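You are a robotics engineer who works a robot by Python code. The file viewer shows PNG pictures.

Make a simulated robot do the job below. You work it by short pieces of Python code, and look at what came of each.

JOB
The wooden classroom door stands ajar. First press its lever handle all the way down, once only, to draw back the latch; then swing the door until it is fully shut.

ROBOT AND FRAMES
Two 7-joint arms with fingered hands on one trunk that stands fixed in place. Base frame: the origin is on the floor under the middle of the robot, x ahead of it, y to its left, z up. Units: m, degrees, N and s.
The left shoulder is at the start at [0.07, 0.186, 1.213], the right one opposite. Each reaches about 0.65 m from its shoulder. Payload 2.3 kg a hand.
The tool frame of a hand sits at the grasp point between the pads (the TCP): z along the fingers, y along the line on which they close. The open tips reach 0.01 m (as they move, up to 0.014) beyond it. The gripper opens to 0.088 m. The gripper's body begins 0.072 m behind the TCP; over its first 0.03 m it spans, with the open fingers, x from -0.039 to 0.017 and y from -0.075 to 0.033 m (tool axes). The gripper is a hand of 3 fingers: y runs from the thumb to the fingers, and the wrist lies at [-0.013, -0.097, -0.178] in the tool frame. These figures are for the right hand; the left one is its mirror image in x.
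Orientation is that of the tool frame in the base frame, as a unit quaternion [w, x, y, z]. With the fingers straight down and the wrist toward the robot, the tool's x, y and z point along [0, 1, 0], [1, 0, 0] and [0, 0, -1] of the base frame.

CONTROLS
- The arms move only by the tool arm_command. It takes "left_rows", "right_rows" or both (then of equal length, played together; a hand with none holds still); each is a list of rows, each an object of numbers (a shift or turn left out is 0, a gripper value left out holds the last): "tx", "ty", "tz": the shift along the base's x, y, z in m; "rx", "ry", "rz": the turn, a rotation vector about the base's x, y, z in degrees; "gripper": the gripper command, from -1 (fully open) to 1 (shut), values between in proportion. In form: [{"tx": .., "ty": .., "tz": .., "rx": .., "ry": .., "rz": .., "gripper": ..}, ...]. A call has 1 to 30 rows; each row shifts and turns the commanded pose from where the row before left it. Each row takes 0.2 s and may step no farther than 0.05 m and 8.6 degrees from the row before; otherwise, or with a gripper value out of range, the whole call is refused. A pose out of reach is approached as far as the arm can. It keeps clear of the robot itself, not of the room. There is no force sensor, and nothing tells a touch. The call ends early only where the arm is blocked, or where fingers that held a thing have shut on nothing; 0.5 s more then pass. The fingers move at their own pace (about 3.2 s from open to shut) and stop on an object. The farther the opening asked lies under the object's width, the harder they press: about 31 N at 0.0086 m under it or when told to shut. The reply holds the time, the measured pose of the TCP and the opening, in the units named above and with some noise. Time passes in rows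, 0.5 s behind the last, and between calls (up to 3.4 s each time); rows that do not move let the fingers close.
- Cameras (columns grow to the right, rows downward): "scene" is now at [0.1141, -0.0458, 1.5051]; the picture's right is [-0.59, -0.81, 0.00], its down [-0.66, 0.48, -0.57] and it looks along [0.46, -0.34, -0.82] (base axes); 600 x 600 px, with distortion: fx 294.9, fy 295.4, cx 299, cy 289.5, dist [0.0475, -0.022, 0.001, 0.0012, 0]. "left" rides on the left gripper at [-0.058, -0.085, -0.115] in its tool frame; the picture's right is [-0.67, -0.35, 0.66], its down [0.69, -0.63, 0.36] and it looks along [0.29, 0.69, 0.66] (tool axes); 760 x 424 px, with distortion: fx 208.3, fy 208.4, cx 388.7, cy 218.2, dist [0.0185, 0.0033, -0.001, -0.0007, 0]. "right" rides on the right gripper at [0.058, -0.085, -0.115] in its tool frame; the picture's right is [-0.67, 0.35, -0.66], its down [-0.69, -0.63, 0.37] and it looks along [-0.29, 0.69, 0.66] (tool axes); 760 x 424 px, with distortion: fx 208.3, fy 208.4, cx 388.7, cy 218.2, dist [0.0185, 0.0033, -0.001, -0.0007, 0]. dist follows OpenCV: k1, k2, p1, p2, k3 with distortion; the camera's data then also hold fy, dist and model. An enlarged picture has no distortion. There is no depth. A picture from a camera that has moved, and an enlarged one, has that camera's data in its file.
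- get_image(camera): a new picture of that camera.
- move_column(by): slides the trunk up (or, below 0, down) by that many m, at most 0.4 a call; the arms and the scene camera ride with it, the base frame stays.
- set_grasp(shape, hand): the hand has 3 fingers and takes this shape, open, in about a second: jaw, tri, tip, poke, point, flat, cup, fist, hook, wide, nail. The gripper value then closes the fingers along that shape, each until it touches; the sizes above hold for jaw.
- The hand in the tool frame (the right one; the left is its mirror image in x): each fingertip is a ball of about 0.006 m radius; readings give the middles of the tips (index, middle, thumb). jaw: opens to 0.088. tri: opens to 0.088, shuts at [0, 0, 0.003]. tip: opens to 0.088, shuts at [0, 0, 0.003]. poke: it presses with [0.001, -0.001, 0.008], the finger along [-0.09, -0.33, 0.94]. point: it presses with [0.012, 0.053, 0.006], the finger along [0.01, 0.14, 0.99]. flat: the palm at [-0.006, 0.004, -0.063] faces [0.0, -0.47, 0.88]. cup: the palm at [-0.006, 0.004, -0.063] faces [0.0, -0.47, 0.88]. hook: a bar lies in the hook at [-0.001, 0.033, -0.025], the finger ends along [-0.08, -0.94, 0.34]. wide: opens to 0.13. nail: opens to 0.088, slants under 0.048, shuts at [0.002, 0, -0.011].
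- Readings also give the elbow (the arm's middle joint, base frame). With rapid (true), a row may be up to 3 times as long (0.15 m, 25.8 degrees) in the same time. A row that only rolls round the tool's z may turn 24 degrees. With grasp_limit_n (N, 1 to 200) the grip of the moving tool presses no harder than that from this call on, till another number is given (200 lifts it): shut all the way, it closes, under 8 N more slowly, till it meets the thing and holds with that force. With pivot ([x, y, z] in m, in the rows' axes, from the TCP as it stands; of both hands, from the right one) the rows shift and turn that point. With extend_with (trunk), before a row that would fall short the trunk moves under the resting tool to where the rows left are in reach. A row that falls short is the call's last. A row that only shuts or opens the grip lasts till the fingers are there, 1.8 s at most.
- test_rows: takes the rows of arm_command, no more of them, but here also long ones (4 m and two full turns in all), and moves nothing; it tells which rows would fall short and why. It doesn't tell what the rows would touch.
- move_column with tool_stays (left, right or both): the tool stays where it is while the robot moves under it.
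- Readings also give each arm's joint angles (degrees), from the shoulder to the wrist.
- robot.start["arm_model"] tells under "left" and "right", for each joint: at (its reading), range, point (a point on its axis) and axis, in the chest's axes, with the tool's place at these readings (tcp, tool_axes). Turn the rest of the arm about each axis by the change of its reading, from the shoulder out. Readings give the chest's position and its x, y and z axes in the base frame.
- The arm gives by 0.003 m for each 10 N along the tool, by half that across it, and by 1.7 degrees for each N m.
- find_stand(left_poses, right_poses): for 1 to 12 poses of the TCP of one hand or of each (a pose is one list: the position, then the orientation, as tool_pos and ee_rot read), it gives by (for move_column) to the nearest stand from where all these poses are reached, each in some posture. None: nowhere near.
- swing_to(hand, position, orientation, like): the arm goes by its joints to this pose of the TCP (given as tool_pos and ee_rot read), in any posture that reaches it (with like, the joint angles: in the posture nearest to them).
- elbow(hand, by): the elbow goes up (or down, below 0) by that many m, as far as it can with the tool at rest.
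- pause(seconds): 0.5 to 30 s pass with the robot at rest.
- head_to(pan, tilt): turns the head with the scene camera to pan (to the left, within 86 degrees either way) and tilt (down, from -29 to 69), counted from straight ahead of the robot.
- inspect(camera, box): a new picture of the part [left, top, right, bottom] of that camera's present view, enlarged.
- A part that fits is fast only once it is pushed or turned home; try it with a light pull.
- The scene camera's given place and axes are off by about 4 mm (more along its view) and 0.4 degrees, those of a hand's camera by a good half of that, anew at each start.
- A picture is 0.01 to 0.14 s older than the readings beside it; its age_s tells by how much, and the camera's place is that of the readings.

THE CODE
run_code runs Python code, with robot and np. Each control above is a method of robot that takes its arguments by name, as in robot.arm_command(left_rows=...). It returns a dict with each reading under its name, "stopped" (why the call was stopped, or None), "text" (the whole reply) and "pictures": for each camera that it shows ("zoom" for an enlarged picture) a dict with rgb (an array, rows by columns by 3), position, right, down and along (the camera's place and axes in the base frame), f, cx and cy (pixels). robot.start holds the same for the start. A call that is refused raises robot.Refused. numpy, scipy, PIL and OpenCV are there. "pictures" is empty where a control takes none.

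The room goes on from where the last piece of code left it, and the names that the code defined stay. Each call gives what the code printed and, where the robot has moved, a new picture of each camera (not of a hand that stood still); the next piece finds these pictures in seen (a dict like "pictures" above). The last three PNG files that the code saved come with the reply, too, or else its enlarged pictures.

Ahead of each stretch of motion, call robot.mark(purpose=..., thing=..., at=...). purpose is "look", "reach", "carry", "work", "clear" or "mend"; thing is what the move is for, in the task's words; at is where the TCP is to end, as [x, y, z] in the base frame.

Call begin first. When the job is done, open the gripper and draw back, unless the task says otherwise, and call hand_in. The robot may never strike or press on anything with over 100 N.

Request:
begin()

```text
The code runs in /workdir/runs/start0.
time_s: 0.0
left_tool_pos: [0.3772, -0.0552, 1.2155]
left_ee_rot: [0.0, 0.708, 0.707, 0.0]
left_gripper_width: 0.0878
left_shape: jaw
left_fingertips: [[-0.005, 0.0491, 0.0018], [0.0088, 0.0502, 0.0026], [0.0004, -0.0495, 0.0015]]
left_joint angles: [141.1, 0.5, 78.4, 85.7, 105.0, 79.9, -97.4]
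left_elbow: [0.22, 0.1641, 1.3897]
right_tool_pos: [0.2809, -0.3589, 1.2089]
right_ee_rot: [-0.001, 0.708, 0.707, 0.0]
right_gripper_width: 0.0876
right_shape: jaw
right_fingertips: [[0.004, 0.0494, 0.0021], [-0.009, 0.0497, 0.0037], [0.0002, -0.0498, 0.0008]]
right_joint angles: [170.1, -9.0, -69.8, 114.9, 52.9, -65.0, -89.6]
right_elbow: [0.1181, -0.1737, 1.4385]
trunk travel left (down, up): [-0.771, 0.069]
chest position: [0.0043, -0.0026, 1.2137]
chest axes: [[1.0, 0.0, -0.0033], [0.0, 1.0, 0.002], [0.0033, -0.002, 1.0]]
head pan, tilt: [-35.9, 54.8]
at 0 s; pictures: scene, right, left
```

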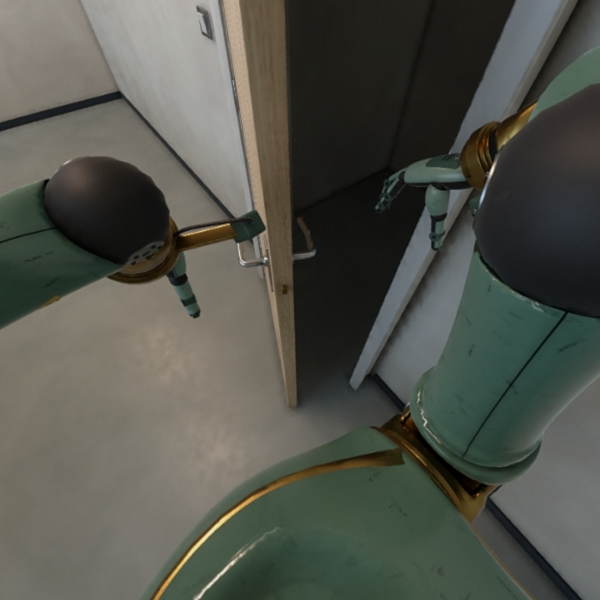

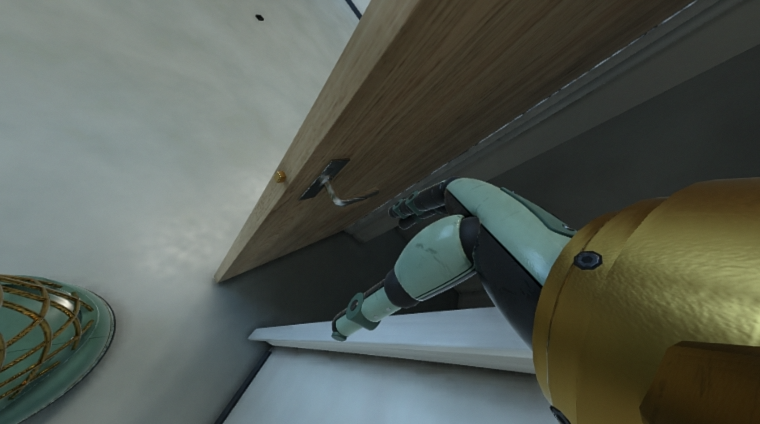

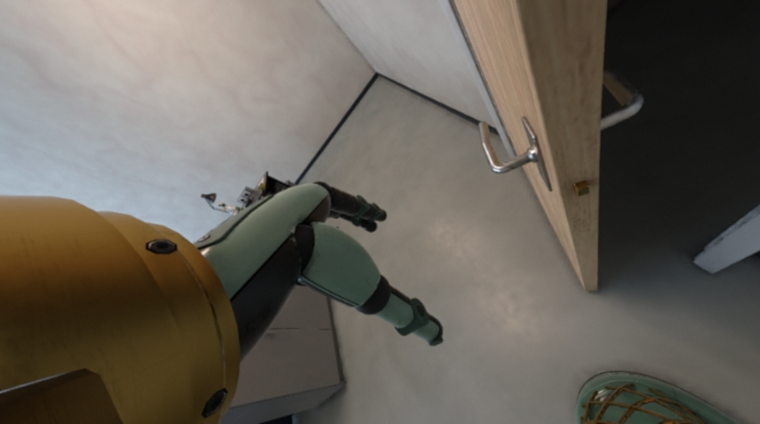

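```python
import json
print(robot.start.keys())
for k,v in robot.start.items():
    if k not in ('pictures','text'): print(k, v)
for c,p in robot.start['pictures'].items():
    print(c,{k:(v if k!='rgb' else v.shape) for k,v in p.items()})
from PIL import Image
S=robot.start['pictures']
z1=robot.inspect(camera='scene',box=[220,190,340,310])
z2=robot.inspect(camera='left',box=[460,50,660,220])
z3=robot.inspect(camera='right',box=[260,130,400,240])
for i,z in enumerate((z1,z2,z3)):
    p=z['pictures']['zoom']; print({k:(v if k!='rgb' else v.shape) for k,v in p.items()})
    Image.fromarray(p['rgb']).save(f'z{i}.png')
```

```text
dict_keys(['stopped', 'text', 'time_s', 'left_tool_pos', 'left_ee_rot', 'left_gripper_width', 'left_shape', 'left_fingertips', 'left_joint angles', 'left_elbow', 'right_tool_pos', 'right_ee_rot', 'right_gripper_width', 'right_shape', 'right_fingertips', 'right_joint angles', 'right_elbow', 'trunk travel left (down, up)', 'chest position', 'chest axes', 'head pan, tilt', 'pictures', 'arm_model'])
stopped None
time_s 0.0
left_tool_pos [0.3772, -0.0552, 1.2155]
left_ee_rot [0.0, 0.708, 0.707, 0.0]
left_gripper_width 0.0878
left_shape jaw
left_fingertips [[-0.005, 0.0491, 0.0018], [0.0088, 0.0502, 0.0026], [0.0004, -0.0495, 0.0015]]
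left_joint angles [141.1, 0.5, 78.4, 85.7, 105.0, 79.9, -97.4]
left_elbow [0.22, 0.1641, 1.3897]
right_tool_pos [0.2809, -0.3589, 1.2089]
right_ee_rot [-0.001, 0.708, 0.707, 0.0]
right_gripper_width 0.0876
right_shape jaw
right_fingertips [[0.004, 0.0494, 0.0021], [-0.009, 0.0497, 0.0037], [0.0002, -0.0498, 0.0008]]
right_joint angles [170.1, -9.0, -69.8, 114.9, 52.9, -65.0, -89.6]
right_elbow [0.1181, -0.1737, 1.4385]
trunk travel left (down, up) [-0.771, 0.069]
chest position [0.0043, -0.0026, 1.2137]
chest axes [[1.0, 0.0, -0.0033], [0.0, 1.0, 0.002], [0.0033, -0.002, 1.0]]
head pan, tilt [-35.9, 54.8]
arm_model {'left': {'at': [141.15, 0.51, 78.38, 85.75, 105.05, 79.89, -97.45], 'range': [[-66.0, 170.0], [-23.0, 147.0], [-147.0, 147.0], [2.0, 144.0], [-164.0, 164.0], [-115.0, 115.0], [-172.0, 172.0]], 'point': [[0.066, 0.1346, -0.0003], [0.066, 0.1884, -0.0004], [0.1088, 0.1891, 0.0532], [0.2126, 0.1682, 0.1755], [0.2408, 0.1041, 0.1897], [0.2708, -0.0361, 0.1812], [0.3041, -0.0362, 0.1375]], 'axis': [[0.0, -1.0, 0.002], [-0.7808, 0.0013, 0.6247], [-0.6247, -0.0104, -0.7808], [0.7637, 0.2001, -0.6137], [-0.2085, 0.9762, 0.0588], [0.7883, 0.1322, 0.601], [-0.6065, 0.0024, 0.7951]], 'slides': [False, False, False, False, False, False, False], 'tcp': [0.3687, -0.0493, 0.004], 'tool_axes': [[-0.0006, 1.0, -0.0035], [1.0, 0.0006, 0.0059], [0.0059, -0.0035, -1.0]]}, 'right': {'at': [170.11, -9.0, -69.79, 114.86, 52.91, -65.03, -89.56], 'range': [[-66.0, 170.0], [-23.0, 147.0], [-147.0, 147.0], [2.0, 144.0], [-164.0, 164.0], [-115.0, 115.0], [-172.0, 172.0]], 'point': [[0.066, -0.1298, 0.0002], [0.066, -0.1835, 0.0003], [0.0774, -0.1726, 0.0671], [0.1124, -0.1686, 0.225], [0.1371, -0.2356, 0.224], [0.1747, -0.3659, 0.1768], [0.208, -0.3661, 0.133]], 'axis': [[0.0, -1.0, 0.002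], [0.9857, -0.0003, -0.1684], [0.1664, 0.1584, 0.9733], [0.9159, 0.3407, -0.212], [0.2614, -0.9074, -0.3289], [-0.7952, -0.0094, -0.6062], [0.6063, -0.0024, -0.7952]], 'slides': [False, False, False, False, False, False, False], 'tcp': [0.2725, -0.3538, -0.0006], 'tool_axes': [[0.0001, 1.0, -0.0029], [1.0, -0.0001, 0.0056], [0.0056, -0.0029, -1.0]]}}
scene {'position': array([ 0.1141, -0.0458,  1.5051]), 'right': array([-5.869e-01, -8.096e-01,  3.000e-04]), 'down': array([-0.6639,  0.481 , -0.5726]), 'along': array([ 0.4634, -0.3363, -0.8198]), 'f': 294.9, 'cx': 299.0, 'cy': 289.5, 'fy': 295.4, 'dist': array([ 0.0475, -0.022 ,  0.001 ,  0.0012,  0.    ]), 'model': 'radial', 'age_s': 0.038, 'rgb': (600, 600, 3)}
right {'position': array([ 0.1957, -0.3002,  1.3256]), 'right': array([ 0.3486, -0.6711,  0.6544]), 'down': array([-0.6296, -0.6848, -0.3668]), 'along': array([ 0.6943, -0.2841, -0.6612]), 'f': 208.3, 'cx': 388.7, 'cy': 218.2, 'fy': 208.4, 'dist': array([ 0.0185,  0.0033, -0.001 , -0.0007,  0.    ]), 'model': 'radial', 'age_s': 0.032, 'rgb': (424, 760, 3)}
left {'position': array([ 0.292 , -0.1118,  1.3292]), 'right': array([-0.3492, -0.6687, -0.6564]), 'down': array([-0.6301,  0.686 , -0.3638]), 'along': array([ 0.6936,  0.2867, -0.661 ]), 'f': 208.3, 'cx': 388.7, 'cy': 218.2, 'fy': 208.4, 'dist': array([ 0.0185,  0.0033, -0.001 , -0.0007,  0.    ]), 'model': 'radial', 'age_s': 0.021, 'rgb': (424, 760, 3)}
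{'position': array([ 0.1141, -0.0458,  1.5051]), 'right': array([-5.869e-01, -8.096e-01,  3.000e-04]), 'down': array([-0.6639,  0.481 , -0.5726]), 'along': array([ 0.4634, -0.3363, -0.8198]), 'f': 1478.5, 'cx': 394.8, 'cy': 496.7, 'age_s': 0.038, 'rgb': (600, 600, 3)}
{'position': array([ 0.292 , -0.1118,  1.3292]), 'right': array([-0.3492, -0.6687, -0.6564]), 'down': array([-0.6301,  0.686 , -0.3638]), 'along': array([ 0.6936,  0.2867, -0.661 ]), 'f': 525.2, 'cx': -39.1, 'cy': 416.3, 'age_s': 0.021, 'rgb': (422, 760, 3)}
{'position': array([ 0.1957, -0.3002,  1.3256]), 'right': array([ 0.3486, -0.6711,  0.6544]), 'down': array([-0.6296, -0.6848, -0.3668]), 'along': array([ 0.6943, -0.2841, -0.6612]), 'f': 801.6, 'cx': 603.5, 'cy': 337.5, 'age_s': 0.032, 'rgb': (422, 760, 3)}
at 0 s; pictures: z0.png, z1.png, z2.png
```

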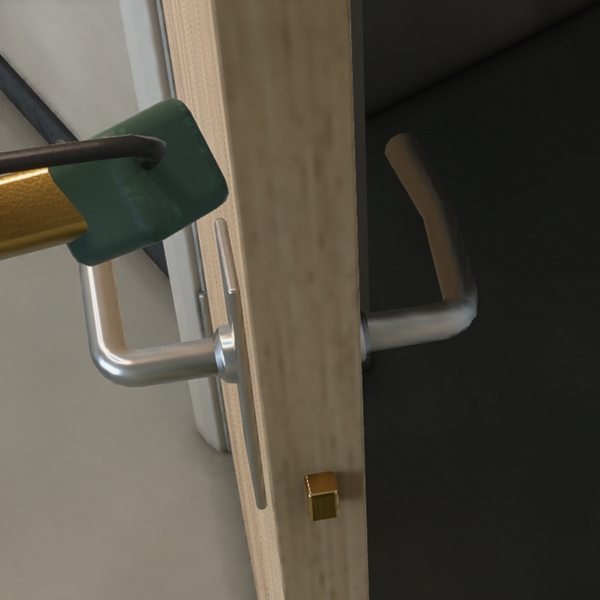

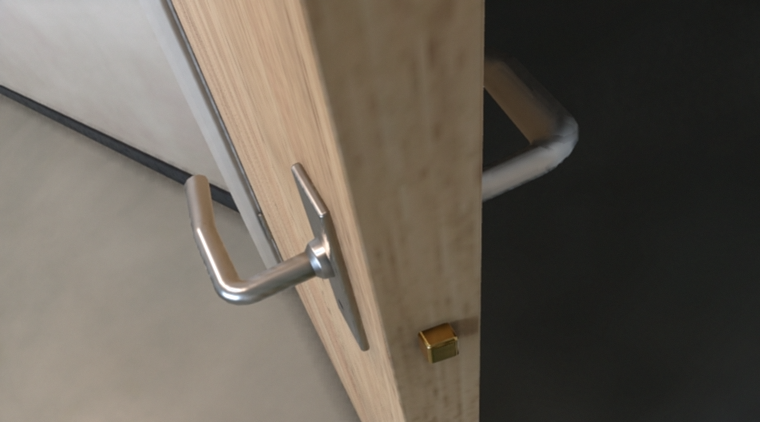

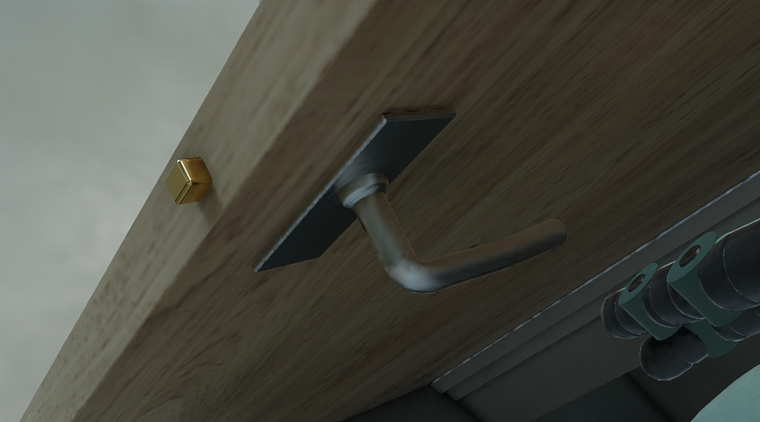

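```python
import cv2
def ray(p,u,v):
    fy=p.get('fy',p['f'])
    if p.get('dist') is not None:
        K=np.array([[p['f'],0,p['cx']],[0,fy,p['cy']],[0,0,1.]])
        x,y=cv2.undistortPoints(np.array([[[u,v]]],float),K,np.array(p['dist'],float))[0,0]
    else:
        x=(u-p['cx'])/p['f']; y=(v-p['cy'])/fy
    d=p['along']+x*p['right']+y*p['down']
    return np.array(p['position']),d/np.linalg.norm(d)
def proj(p,X):
    X=np.atleast_2d(np.array(X,float))-p['position']
    c=np.stack([X@p['right'],X@p['down'],X@p['along']],1)
    K=np.array([[p['f'],0,p['cx']],[0,p.get('fy',p['f']),p['cy']],[0,0,1.]])
    d=np.array(p['dist'],float) if p.get('dist') is not None else np.zeros(5)
    return cv2.projectPoints(c,np.zeros(3),np.zeros(3),K,d)[0][:,0]
def tri(*obs):
    A=np.zeros((3,3));b=np.zeros(3);R=[]
    for p,u,v in obs:
        o,d=ray(p,u,v);M=np.eye(3)-np.outer(d,d);A+=M;b+=M@o;R.append((o,M))
    X=np.linalg.solve(A,b)
    return X,[round(float(np.linalg.norm(M@(X-o))),4) for o,M in R]
def onz(p,u,v,z=0):
    o,d=ray(p,u,v);return o+d*(z-o[2])/d[2]
np.set_printoptions(precision=4,suppress=True)
Zs,Zl,Zr=[z['pictures']['zoom'] for z in (z1,z2,z3)]
print('bolt',tri((Zs,323,497),(Zl,439,343),(Zr,188,180)))
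print('near elbow',tri((Zs,112,368),(Zl,230,290)))
print('near rose',tri((Zs,222,355),(Zl,314,260)))
print('far elbow',tri((Zs,462,315),(Zl,565,138),(Zr,410,275)))
print('far tip',tri((Zs,400,143),(Zr,558,232)))
print('door bottom',onz(S['scene'],292,406),onz(S['left'],590,290),onz(S['right'],217,282))
print('jamb',onz(S['scene'],355,388),onz(S['left'],712,272),onz(S['right'],249,338))
print('corner',onz(S['scene'],121,97),onz(S['left'],378,75))
for c in S:
    Image.fromarray(S[c]['rgb']).resize((S[c]['rgb'].shape[1]*2,S[c]['rgb'].shape[0]*2),Image.LANCZOS).save(f'{c}2.png')
```

```text
bolt (array([ 0.421 , -0.2293,  0.9948]), [0.0015, 0.0018, 0.0015])
near elbow (array([ 0.551 , -0.1987,  0.9748]), [0.001, 0.001])
near rose (array([ 0.5015, -0.2319,  1.0073]), [0.0011, 0.0011])
far elbow (array([ 0.4511, -0.3267,  1.0185]), [0.0004, 0.0001, 0.0005])
far tip (array([ 0.5653, -0.3763,  1.0083]), [0.0, 0.0])
door bottom [ 0.4278 -0.2316  0.    ] [ 0.4329 -0.2204  0.    ] [ 0.4212 -0.2462  0.    ]
jamb [ 0.3129 -0.5374  0.    ] [ 0.3105 -0.521   0.    ] [ 0.3052 -0.534   0.    ]
corner [ 4.2098 -0.5904  0.    ] [ 4.27   -0.6201  0.    ]
at 0 s; pictures: scene2.png, right2.png, left2.png
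```

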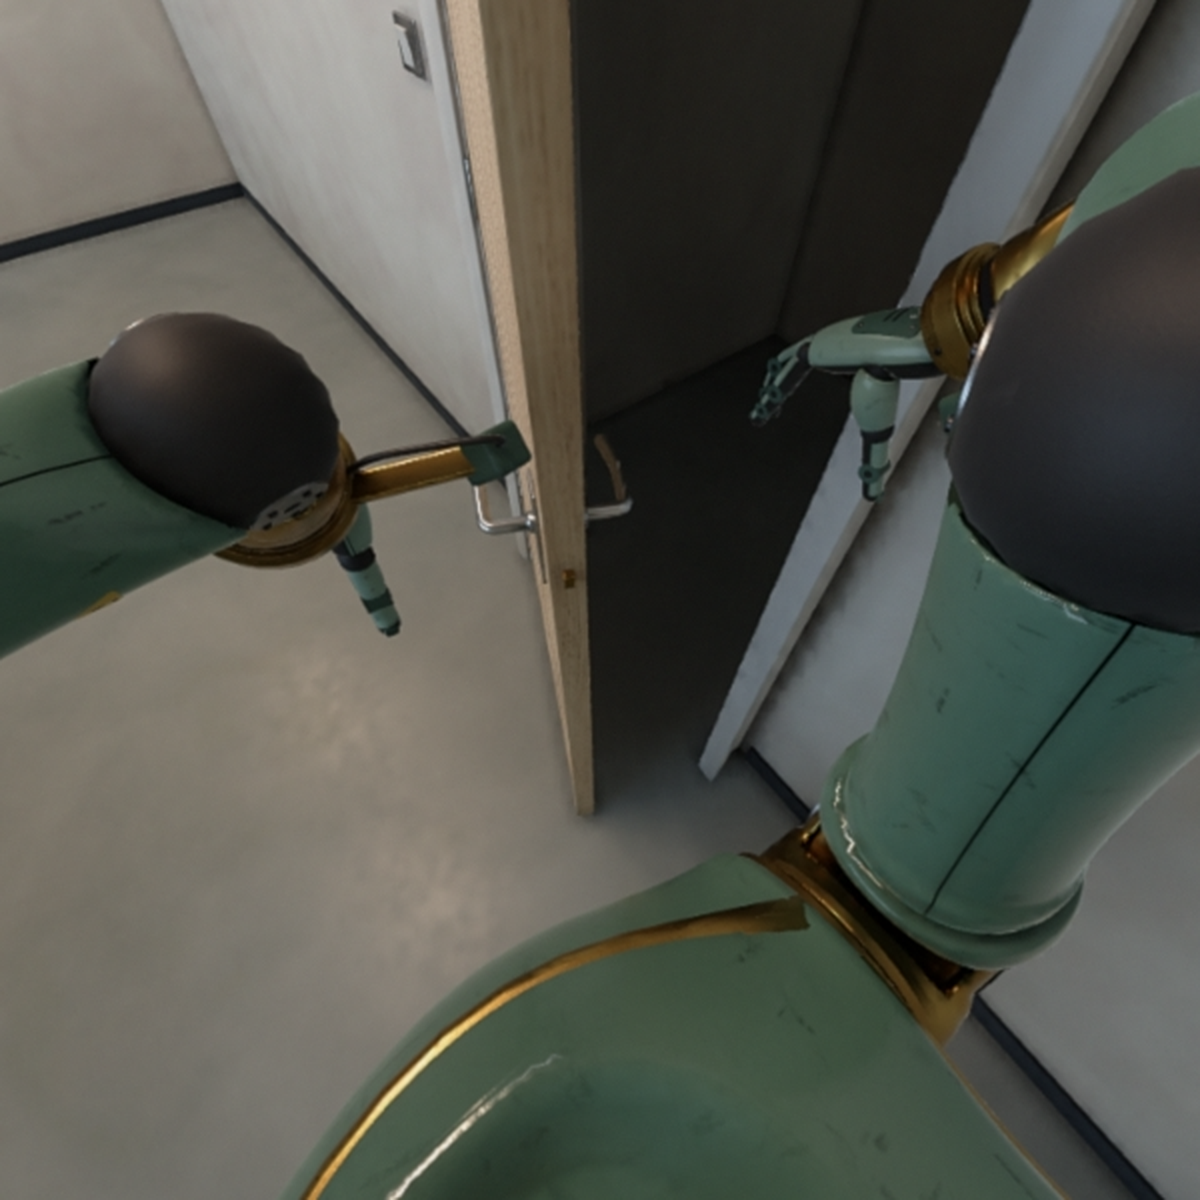

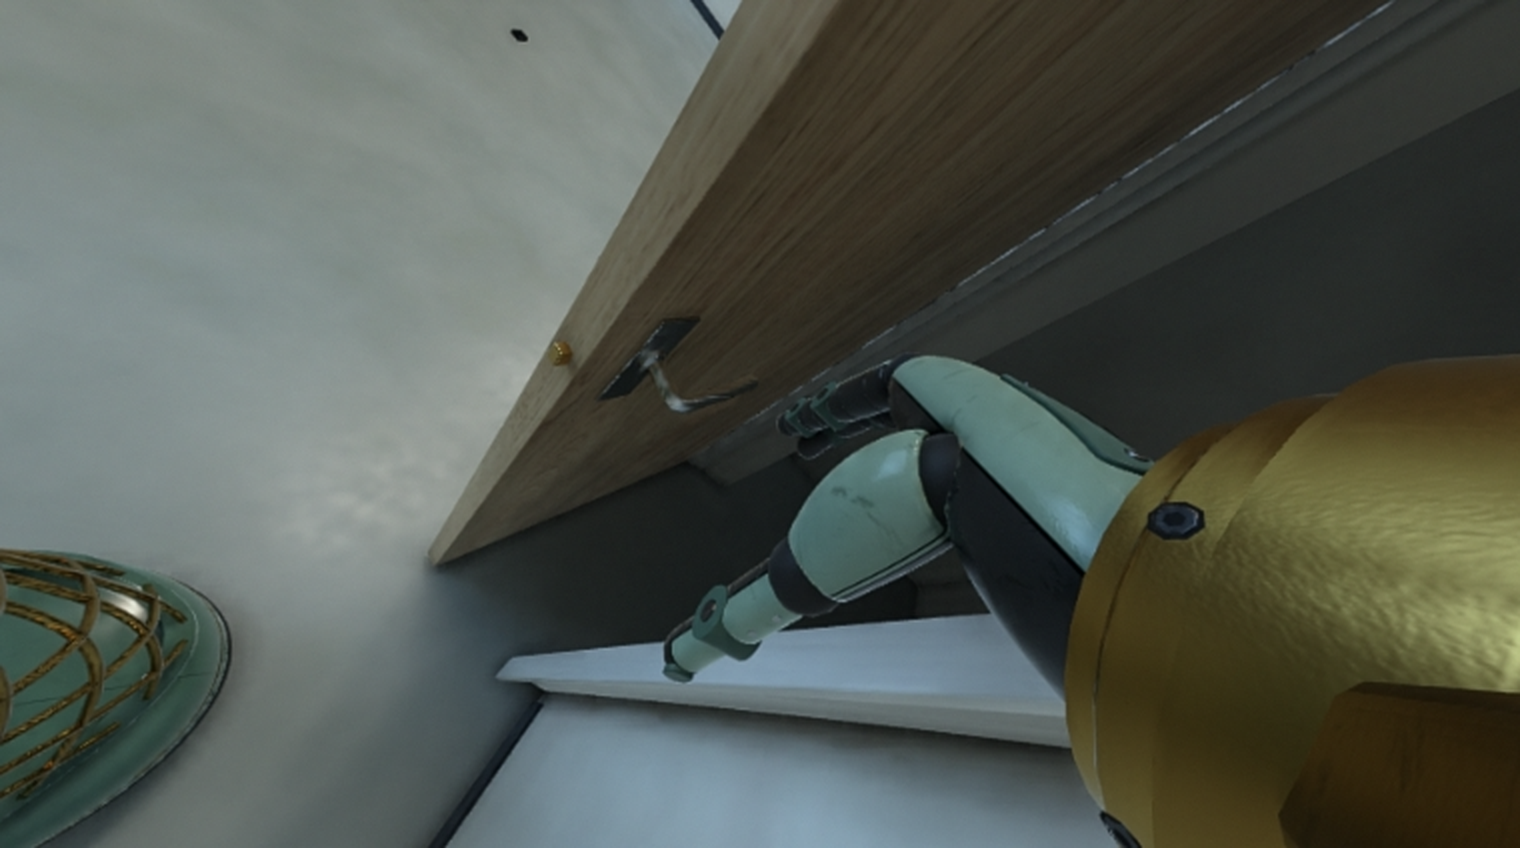

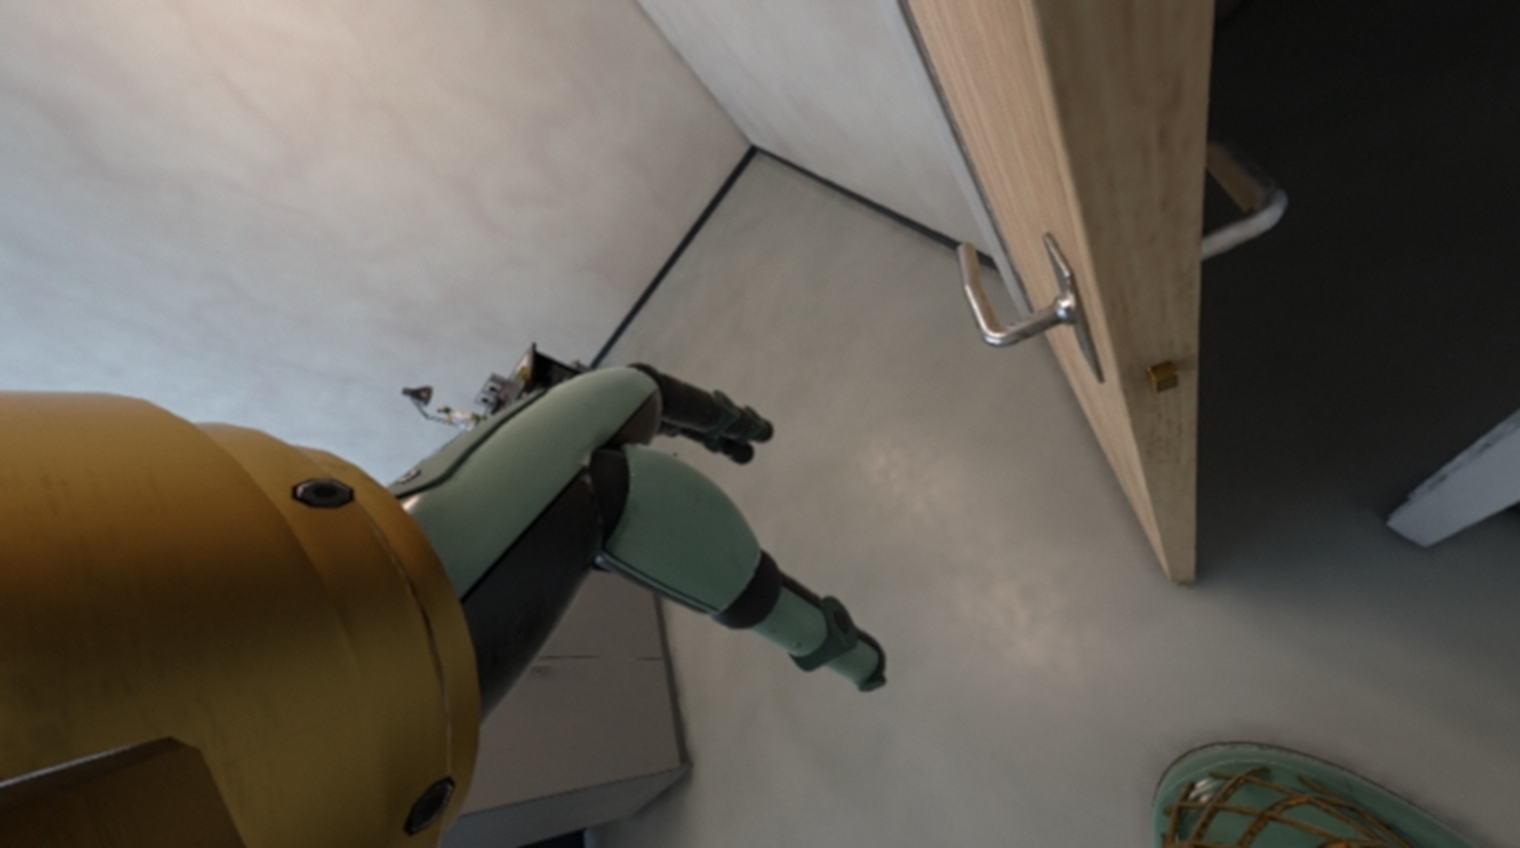

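```python
def zoom(cam,box,name,gamma=1.0):
    p=robot.inspect(camera=cam,box=box)['pictures']['zoom']
    im=(255*(p['rgb']/255.)**gamma).astype(np.uint8)
    Image.fromarray(im).save(name+'.png'); return p
A1=zoom('left',[455,110,581,180],'a1')
A2=zoom('right',[290,200,416,270],'a2',0.5)
A3=zoom('scene',[220,200,320,300],'a3',0.8)
```

```text
at 0 s; pictures: a1.png, a2.png, a3.png
```

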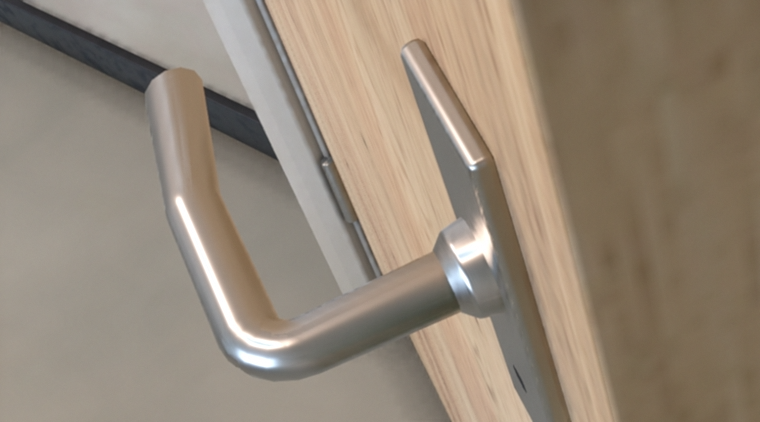

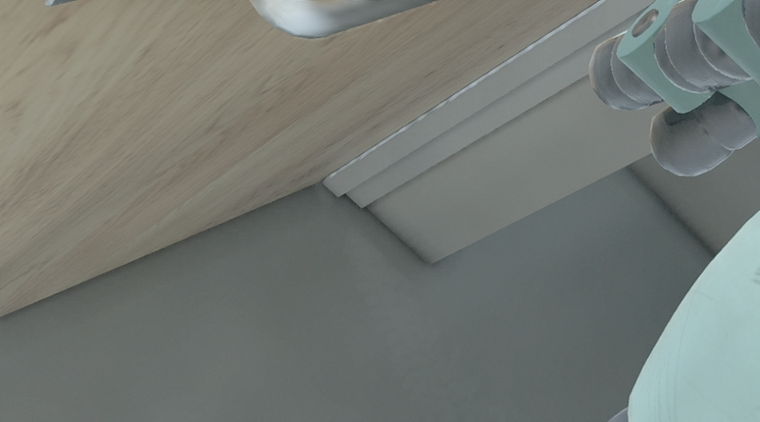

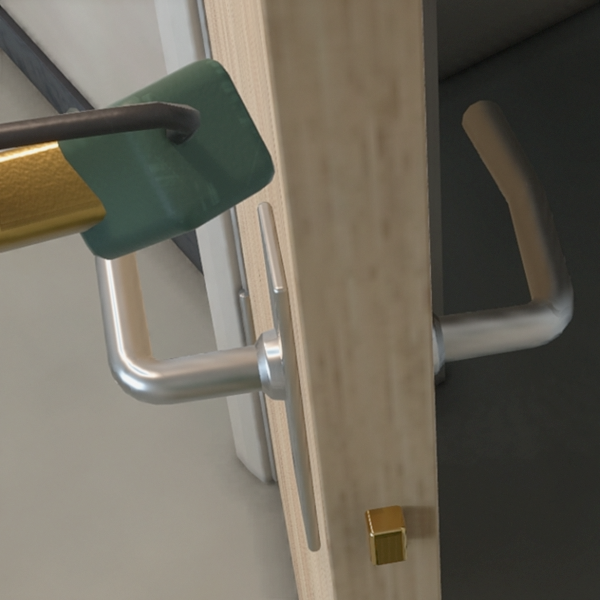

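```python
B1=zoom('scene',[275,325,385,435],'b1',0.7)
B2=zoom('scene',[185,30,305,150],'b2',0.8)
B3=zoom('right',[170,255,350,355],'b3',0.7)
```

```text
at 0 s; pictures: b1.png, b2.png, b3.png
```

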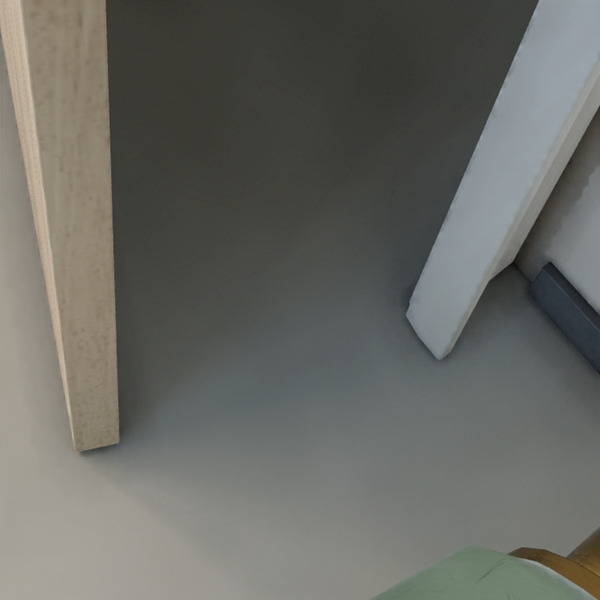

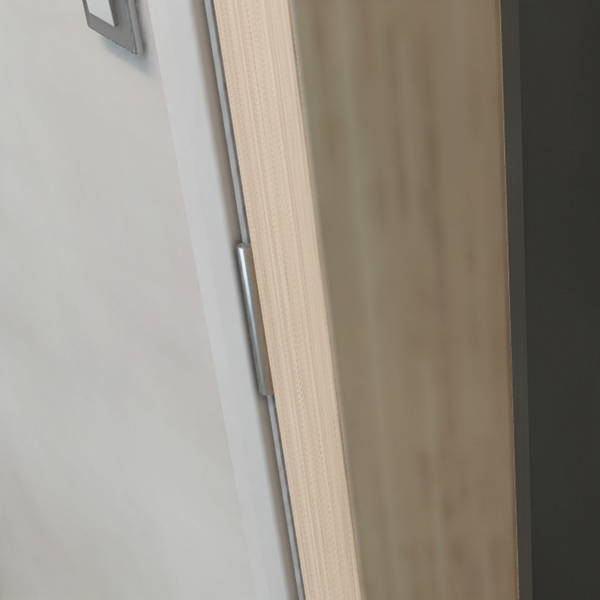

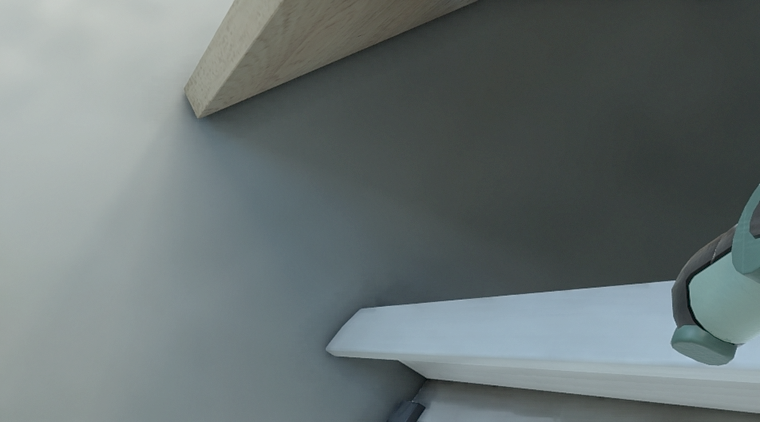

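```python
C1=zoom('left',[560,190,760,302],'c1',0.7)
C2=zoom('left',[400,0,640,134],'c2',0.8)
C3=zoom('right',[265,148,391,218],'c3',0.6)
```

```text
at 0 s; pictures: c1.png, c2.png, c3.png
```

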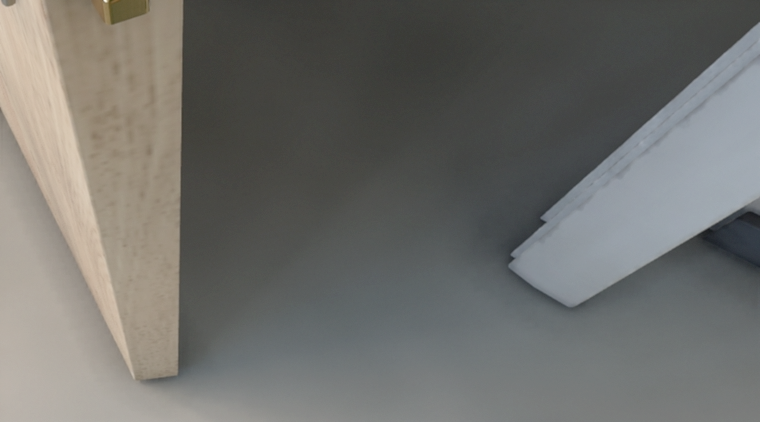

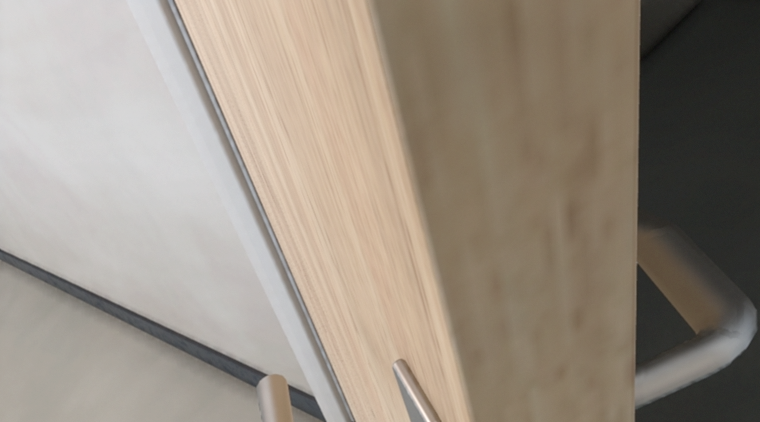

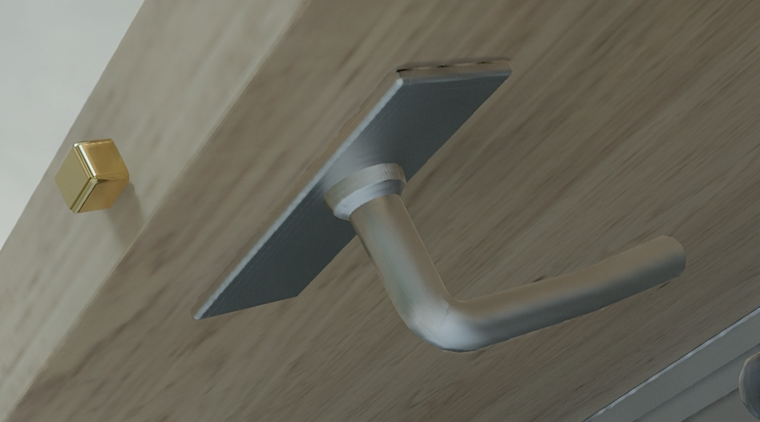

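```python
from scipy.optimize import least_squares
from scipy.spatial.transform import Rotation as Rot
def corr(p,c):
    q=dict(p);R=Rot.from_rotvec(c[3:6]).as_matrix()
    q['position']=p['position']+c[:3]
    for k in('right','down','along'):q[k]=R@p[k]
    return q
names='ex ey phi t W zb s0 z0 h L1 L2 h2 pw pt pb pth jx1 jx2 jy hs hn hz zbolt sb'.split()
x0=dict(ex=.43,ey=-.232,phi=-.37,t=.04,W=.85,zb=.008,s0=.06,z0=1.02,h=.08,L1=.075,L2=.125,h2=.07,pw=.025,pt=.05,pb=.1,pth=.004,jx1=.35,jx2=.3,jy=-.53,hs=.85,hn=.025,hz=.3,zbolt=1.0,sb=-.008)
def model(m):
    d=np.array([np.cos(m['phi']),np.sin(m['phi']),0]);n=np.array([-d[1],d[0],0]);E=np.array([m['ex'],m['ey'],0])
    return lambda s,o,z:E+s*d+o*n+np.array([0,0,z])
def obs(m):
    P=model(m);t=m['t']/2;s0,z0,h=m['s0'],m['z0'],m['h'];po=t+m['pth']
    pts=[(0,B1,P(0,t,m['zb']),77,451),(0,B1,P(0,-t,m['zb']),119,442),(1,C1,P(0,t,m['zb']),136,379),(1,C1,P(0,-t,m['zb']),178,375),(2,B3,P(0,t,m['zb']),184,90),(2,B3,P(0,-t,m['zb']),198,118),
    (2,A2,P(m['W'],-t,m['zb']),322,181),
    (0,B1,[m['jx1'],m['jy'],0],406,315),(0,B1,[m['jx2'],m['jy'],0],440,360),(1,C1,[m['jx1'],m['jy'],0],508,265),(1,C1,[m['jx2'],m['jy'],0],572,307),(2,B3,[m['jx1'],m['jy'],0],360,309),(2,B3,[m['jx2'],m['jy'],0],326,350),
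    (0,A3,P(m['hs'],m['hn'],m['hz']),242,291),(1,A1,P(m['hs'],m['hn'],m['hz']),325,160),
    (0,A3,P(s0+m['pw'],po,z0+m['pt']),260,204),(0,A3,P(s0-m['pw'],po,z0+m['pt']),275,291),(1,A1,P(s0+m['pw'],po,z0+m['pt']),404,46),(1,A1,P(s0-m['pw'],po,z0+m['pt']),471,166),
    (0,A3,P(s0-m['pw'],po,z0-m['pb']),311,550),(1,Zl,P(s0-m['pw'],po,z0-m['pb']),363,350),
    (2,C3,P(s0-m['pw'],-po,z0+m['pt']),401,80),(2,C3,P(s0+m['pw'],-po,z0+m['pt']),511,71),(2,C3,P(s0-m['pw'],-po,z0-m['pb']),196,319),(2,C3,P(s0+m['pw'],-po,z0-m['pb']),297,295),
    (1,A1,P(s0+m['L2'],m['h2'],z0),174,92),(2,C3,P(s0+m['L2'],-m['h2'],z0),670,256),(0,A3,P(s0+m['L2'],-m['h2'],z0),481,114),
    (1,A1,P(s0+m['L1'],h,z0),192,205),(0,A3,P(s0+m['L1'],-h,z0),528,200),
    (0,A3,P(m['sb'],0,m['zbolt']),386,535),(1,Zl,P(m['sb'],0,m['zbolt']),439,343),(2,C3,P(m['sb'],0,m['zbolt']),92,176)]
    ne=(P(0,t,.9),P(0,t,1.1));fe=(P(0,-t,.9),P(0,-t,1.1));ax=(P(s0,-h,z0),P(s0,h,z0));hg=(P(m['hs'],m['hn'],.3),P(m['hs'],m['hn'],1.1))
    ln=(P(s0,h,z0),P(s0+.07,h,z0));lf=(P(s0,-h,z0),P(s0+.07,-h,z0))
    lines=[(0,A3,ne,263,0),(0,A3,ne,333,600),(0,A3,fe,423,0),(0,A3,fe,441,600),(0,B2,ne,290,0),(0,B2,fe,501,0),(1,C2,ne,372,0),(1,C2,ne,473,420),(1,C2,fe,640,0),(1,C2,fe,634,420),(2,C3,ne,143,0),(2,C3,ne,0,250),(2,C3,fe,308,0),(2,C3,fe,10,420),
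    (2,A2,(P(0,-t,m['zb']),P(.8,-t,m['zb'])),0,317),
    (0,B2,hg,243,245),(0,B2,hg,266,393),
    (0,A3,ax,200,376),(0,A3,ax,250,369),(0,A3,ax,480,333),(1,A1,ax,440,286),(1,A1,ax,340,332),(2,C3,ax,378,214),(2,C3,ax,410,278),(1,C2,ax,660,377),
    (0,A3,ln,121,290),(1,A1,ln,230,285),(0,A3,lf,543,260),(2,C3,lf,520,310)]
    return pts,lines
def res(x):
    m=dict(zip(names,x));C=x[len(names):].reshape(3,6);r=[]
    pts,lines=obs(m)
    for c,p,X,u,v in pts: r+=list((proj(corr(p,C[c]),X)[0]-[u,v])/2.5)
    for c,p,(a,b),u,v in lines:
        a,b=proj(corr(p,C[c]),[a,b]);e=(b-a)/np.linalg.norm(b-a);r.append((e[0]*(v-a[1])-e[1]*(u-a[0]))/2.5)
    for c,k in zip(C,(1,.6,.6)): r+=list(c[:3]/(.003*k))+list(c[3:]/np.radians(.3*k))
    return np.array(r)
sol=least_squares(res,np.r_[[x0[k] for k in names],np.zeros(18)],loss='soft_l1')
M=dict(zip(names,sol.x));CC=sol.x[len(names):].reshape(3,6)
sd=np.sqrt(np.diag(np.linalg.inv(sol.jac.T@sol.jac)))
for k,s in zip(names,sd):print(k,round(M[k],4),round(s,4))
print(CC[:,:3],np.degrees(CC[:,3:]));print(np.round(sol.fun,1))
P=model(M)
print('hinge',P(M['hs'],M['hn'],0),'elbow',P(M['s0'],M['h'],M['z0']),'tip',P(M['s0']+M['L2'],M['h2'],M['z0']))
print('wall', onz(corr(S['scene'],CC[0]),121,97),onz(corr(B1,CC[0]),529,290),onz(corr(S['scene'],CC[0]),570,595),onz(corr(A3,CC[0]),268,483))
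```

```text
ex 0.4243 0.0022
ey -0.2314 0.0015
phi -0.4316 0.0037
t 0.0392 0.0005
W 0.79 0.0089
zb 0.0017 0.0136
s0 0.0613 0.0015
z0 1.0186 0.0035
h 0.0782 0.0008
L1 0.0641 0.0013
L2 0.1128 0.0016
h2 0.0724 0.0011
pw 0.0199 0.0004
pt 0.0599 0.0009
pb 0.0887 0.0013
pth 0.0049 0.0005
jx1 0.3503 0.003
jx2 0.3016 0.0029
jy -0.5299 0.0023
hs 0.7351 0.1328
hn 0.0276 0.0035
hz 0.3458 0.1426
zbolt 0.9979 0.0034
sb -0.0052 0.001
[[ 0.0013 -0.0001 -0.0016]
 [ 0.0001 -0.      0.0022]
 [-0.0005  0.0001 -0.0009]] [[ 0.0876 -0.0817 -0.2686]
 [-0.3423  0.1989 -0.0138]
 [ 0.1102 -0.025   0.167 ]]
[-0.5  0.1 -0.   0.  -0.   0.3  0.1 -0.4 -0.  -0.2  0.3  0.8 -0.2 -0.4
 -0.6  0.4  0.1 -0.5 -0.1  1.   0.7 -0.3  0.  -0.4  0.3 -0.   0.3 -0.2
 -0.1  0.2 -0.2 -0.1  0.3 -0.5 -0.3  0.6  0.6  0.   0.  -0.2  0.2  0.1
  0.1  0.5  0.5 -0.3 -0.1 -0.1 -0.2 -0.1 -0.7 -0.9 -0.5 -1.2  1.6  0.7
  1.8  0.2 -1.1 -0.6 -0.3  0.1 -0.5 -0.1 -0.2 -0.1  0.  -1.   0.6  0.2
 -0.4  0.6  0.7  0.1 -0.4 -0.5 -0.1 -0.1 -0.4  1.  -0.1  0.1 -0.1  0.5
  0.2  0.4 -0.3 -0.3  0.3 -0.  -0.5 -0.3  0.5 -0.5 -1.1  0.4 -0.  -0.5
  0.3 -0.3 -0.9  0.  -0.   1.2 -1.9  1.1 -0.1 -0.3  0.  -0.5  0.6 -0.1
  0.9]
hinge [ 1.1035 -0.5138  0.    ] elbow [ 0.5127 -0.186   1.0186] tip [ 0.6127 -0.2385  1.0186]
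wall [ 4.22   -0.6087  0.    ] [ 0.2995 -0.6404  0.    ] [-0.678  -0.6592  0.    ] [ 1.1487 -0.5295  0.    ]
at 0 s; pictures: none, as the robot has not moved
```

```python
H1=zoom('scene',[365,110,515,260],'h1',0.6)
H2=zoom('right',[310,160,620,350],'h2',0.7)
H3=zoom('left',[180,170,480,355],'h3',0.7)
# lever diameter
for p,a,b,X in((A1,(425,255),(453,316),P(M['s0'],.04,M['z0'])),(A3,(197,352),(203,400),P(M['s0'],.055,M['z0'])),(A1,(150,130),(208,120),P(M['s0']+.1,.074,M['z0'])),(C3,(560,274),(572,319),P(M['s0']+.05,-.078,M['z0']))):
    o,d1=ray(p,*a);o,d2=ray(p,*b);print(np.linalg.norm(d1-d2)*np.linalg.norm(X-o))
```

```text
0.016791914667186176
0.01717826353363955
0.01628667750426319
0.015533929900964203
at 0 s; pictures: h1.png, h2.png, h3.png
```

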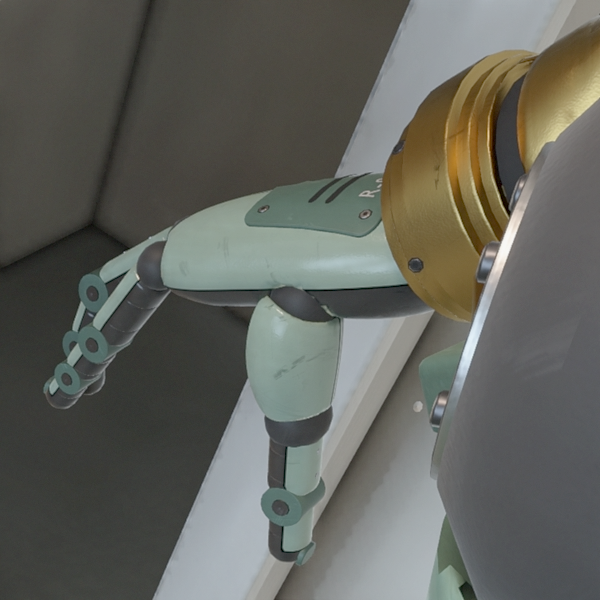

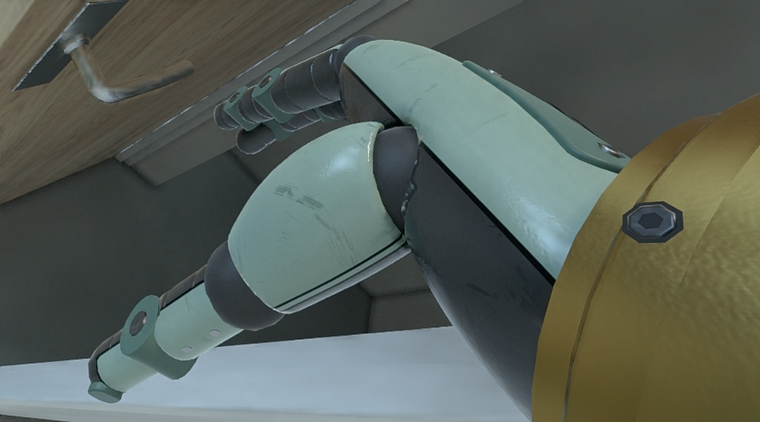

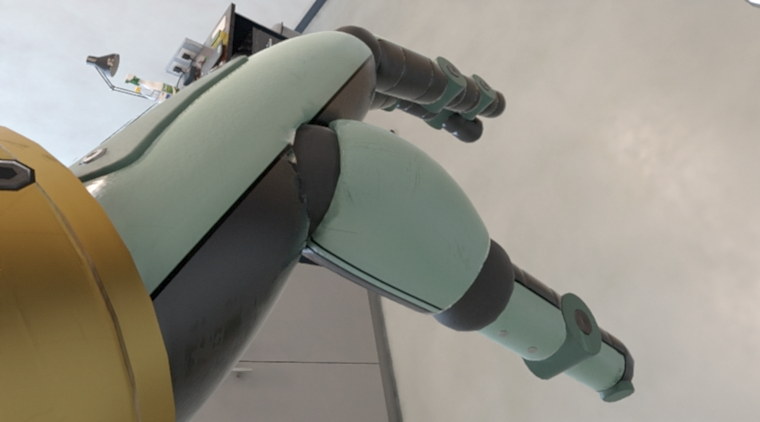

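```python
def Rq(q): return Rot.from_quat([q[1],q[2],q[3],q[0]]).as_matrix()
def qR(R):
    q=Rot.from_matrix(R).as_quat();return [float(q[3]),float(q[0]),float(q[1]),float(q[2])]
st=robot.start
Rr=Rq(st['right_ee_rot']);pr=np.array(st['right_tool_pos'])
h1,h2=corr(H1,CC[0]),corr(H2,CC[2])
for nme,a,b in(('idx tip',(61,392),(227,116)),('idx dip',(72,376),(241,109)),('idx pip',(97,344),(273,95)),('idx mcp',(160,266),(358,62)),('th tip',(290,540),(110,366)),('th ip',(293,502),(160,337)),('th mcp',(298,415),(250,285)),('th cmc',(300,315),(385,180))):
    X,e=tri((h1,*a),(h2,*b));print(nme,Rr.T@(X-pr),e)
AM=st['arm_model']
def fk(side,q,chest=None,full=False):
    m=AM[side];R=np.eye(3);t=np.zeros(3);pts=[]
    for i in range(7):
        a=np.array(m['axis'][i]);a=a/np.linalg.norm(a);p=np.array(m['point'][i]);pts.append(R@p+t)
        Ri=Rot.from_rotvec(a*np.radians(q[i]-m['at'][i])).as_matrix()
        t=R@(p-Ri@p)+t;R=R@Ri
    cp,cA=chest if chest else (np.array(st['chest position']),np.array(st['chest axes']).T)
    pos=cp+cA@(R@np.array(m['tcp'])+t);Rt=cA@R@np.array(m['tool_axes']).T
    return (pos,Rt,[cp+cA@p for p in pts]) if full else (pos,Rt)
print(fk('right',st['right_joint angles'],full=True))
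for e in(2,10,20,30,40,50,60):
    q=list(st['right_joint angles']);q[3]=e;pts=fk('right',q,full=True)[2];print(e,np.linalg.norm(pts[5]-pts[1]))
```

```text
idx tip [0.0062 0.0506 0.0031] [0.0006, 0.0006]
idx dip [ 0.0071  0.0472 -0.0072] [0.0004, 0.0004]
idx pip [ 0.0087  0.0398 -0.0273] [0.0001, 0.0001]
idx mcp [ 0.0107  0.0243 -0.0663] [0.0008, 0.0008]
th tip [ 0.0056 -0.0521 -0.0049] [0.0005, 0.0005]
th ip [ 0.0027 -0.045  -0.0159] [0.0006, 0.0006]
th mcp [ 0.0035 -0.0349 -0.0439] [0.0007, 0.0007]
th cmc [ 0.0104 -0.0249 -0.0783] [0.0001, 0.0001]
(array([ 0.2767, -0.3564,  1.2113]), array([[ 0.0001,  1.    ,  0.0018],
       [ 1.    , -0.0001, -0.0012],
       [-0.0012,  0.0018, -1.    ]]), [array([ 0.0703, -0.1324,  1.2134]), array([ 0.0703, -0.1861,  1.2134]), array([ 0.0819, -0.1753,  1.2802]), array([ 0.1175, -0.1717,  1.438 ]), array([ 0.1422, -0.2387,  1.4367]), array([ 0.1795, -0.3688,  1.389 ]), array([ 0.2127, -0.369 ,  1.3451])])
2 0.4406921997800297
10 0.44230310000576745
20 0.4412912636194076
30 0.43692622274643844
40 0.4292413586605299
50 0.418295458922534
60 0.4041722976948597
at 0 s; pictures: none, as the robot has not moved
```

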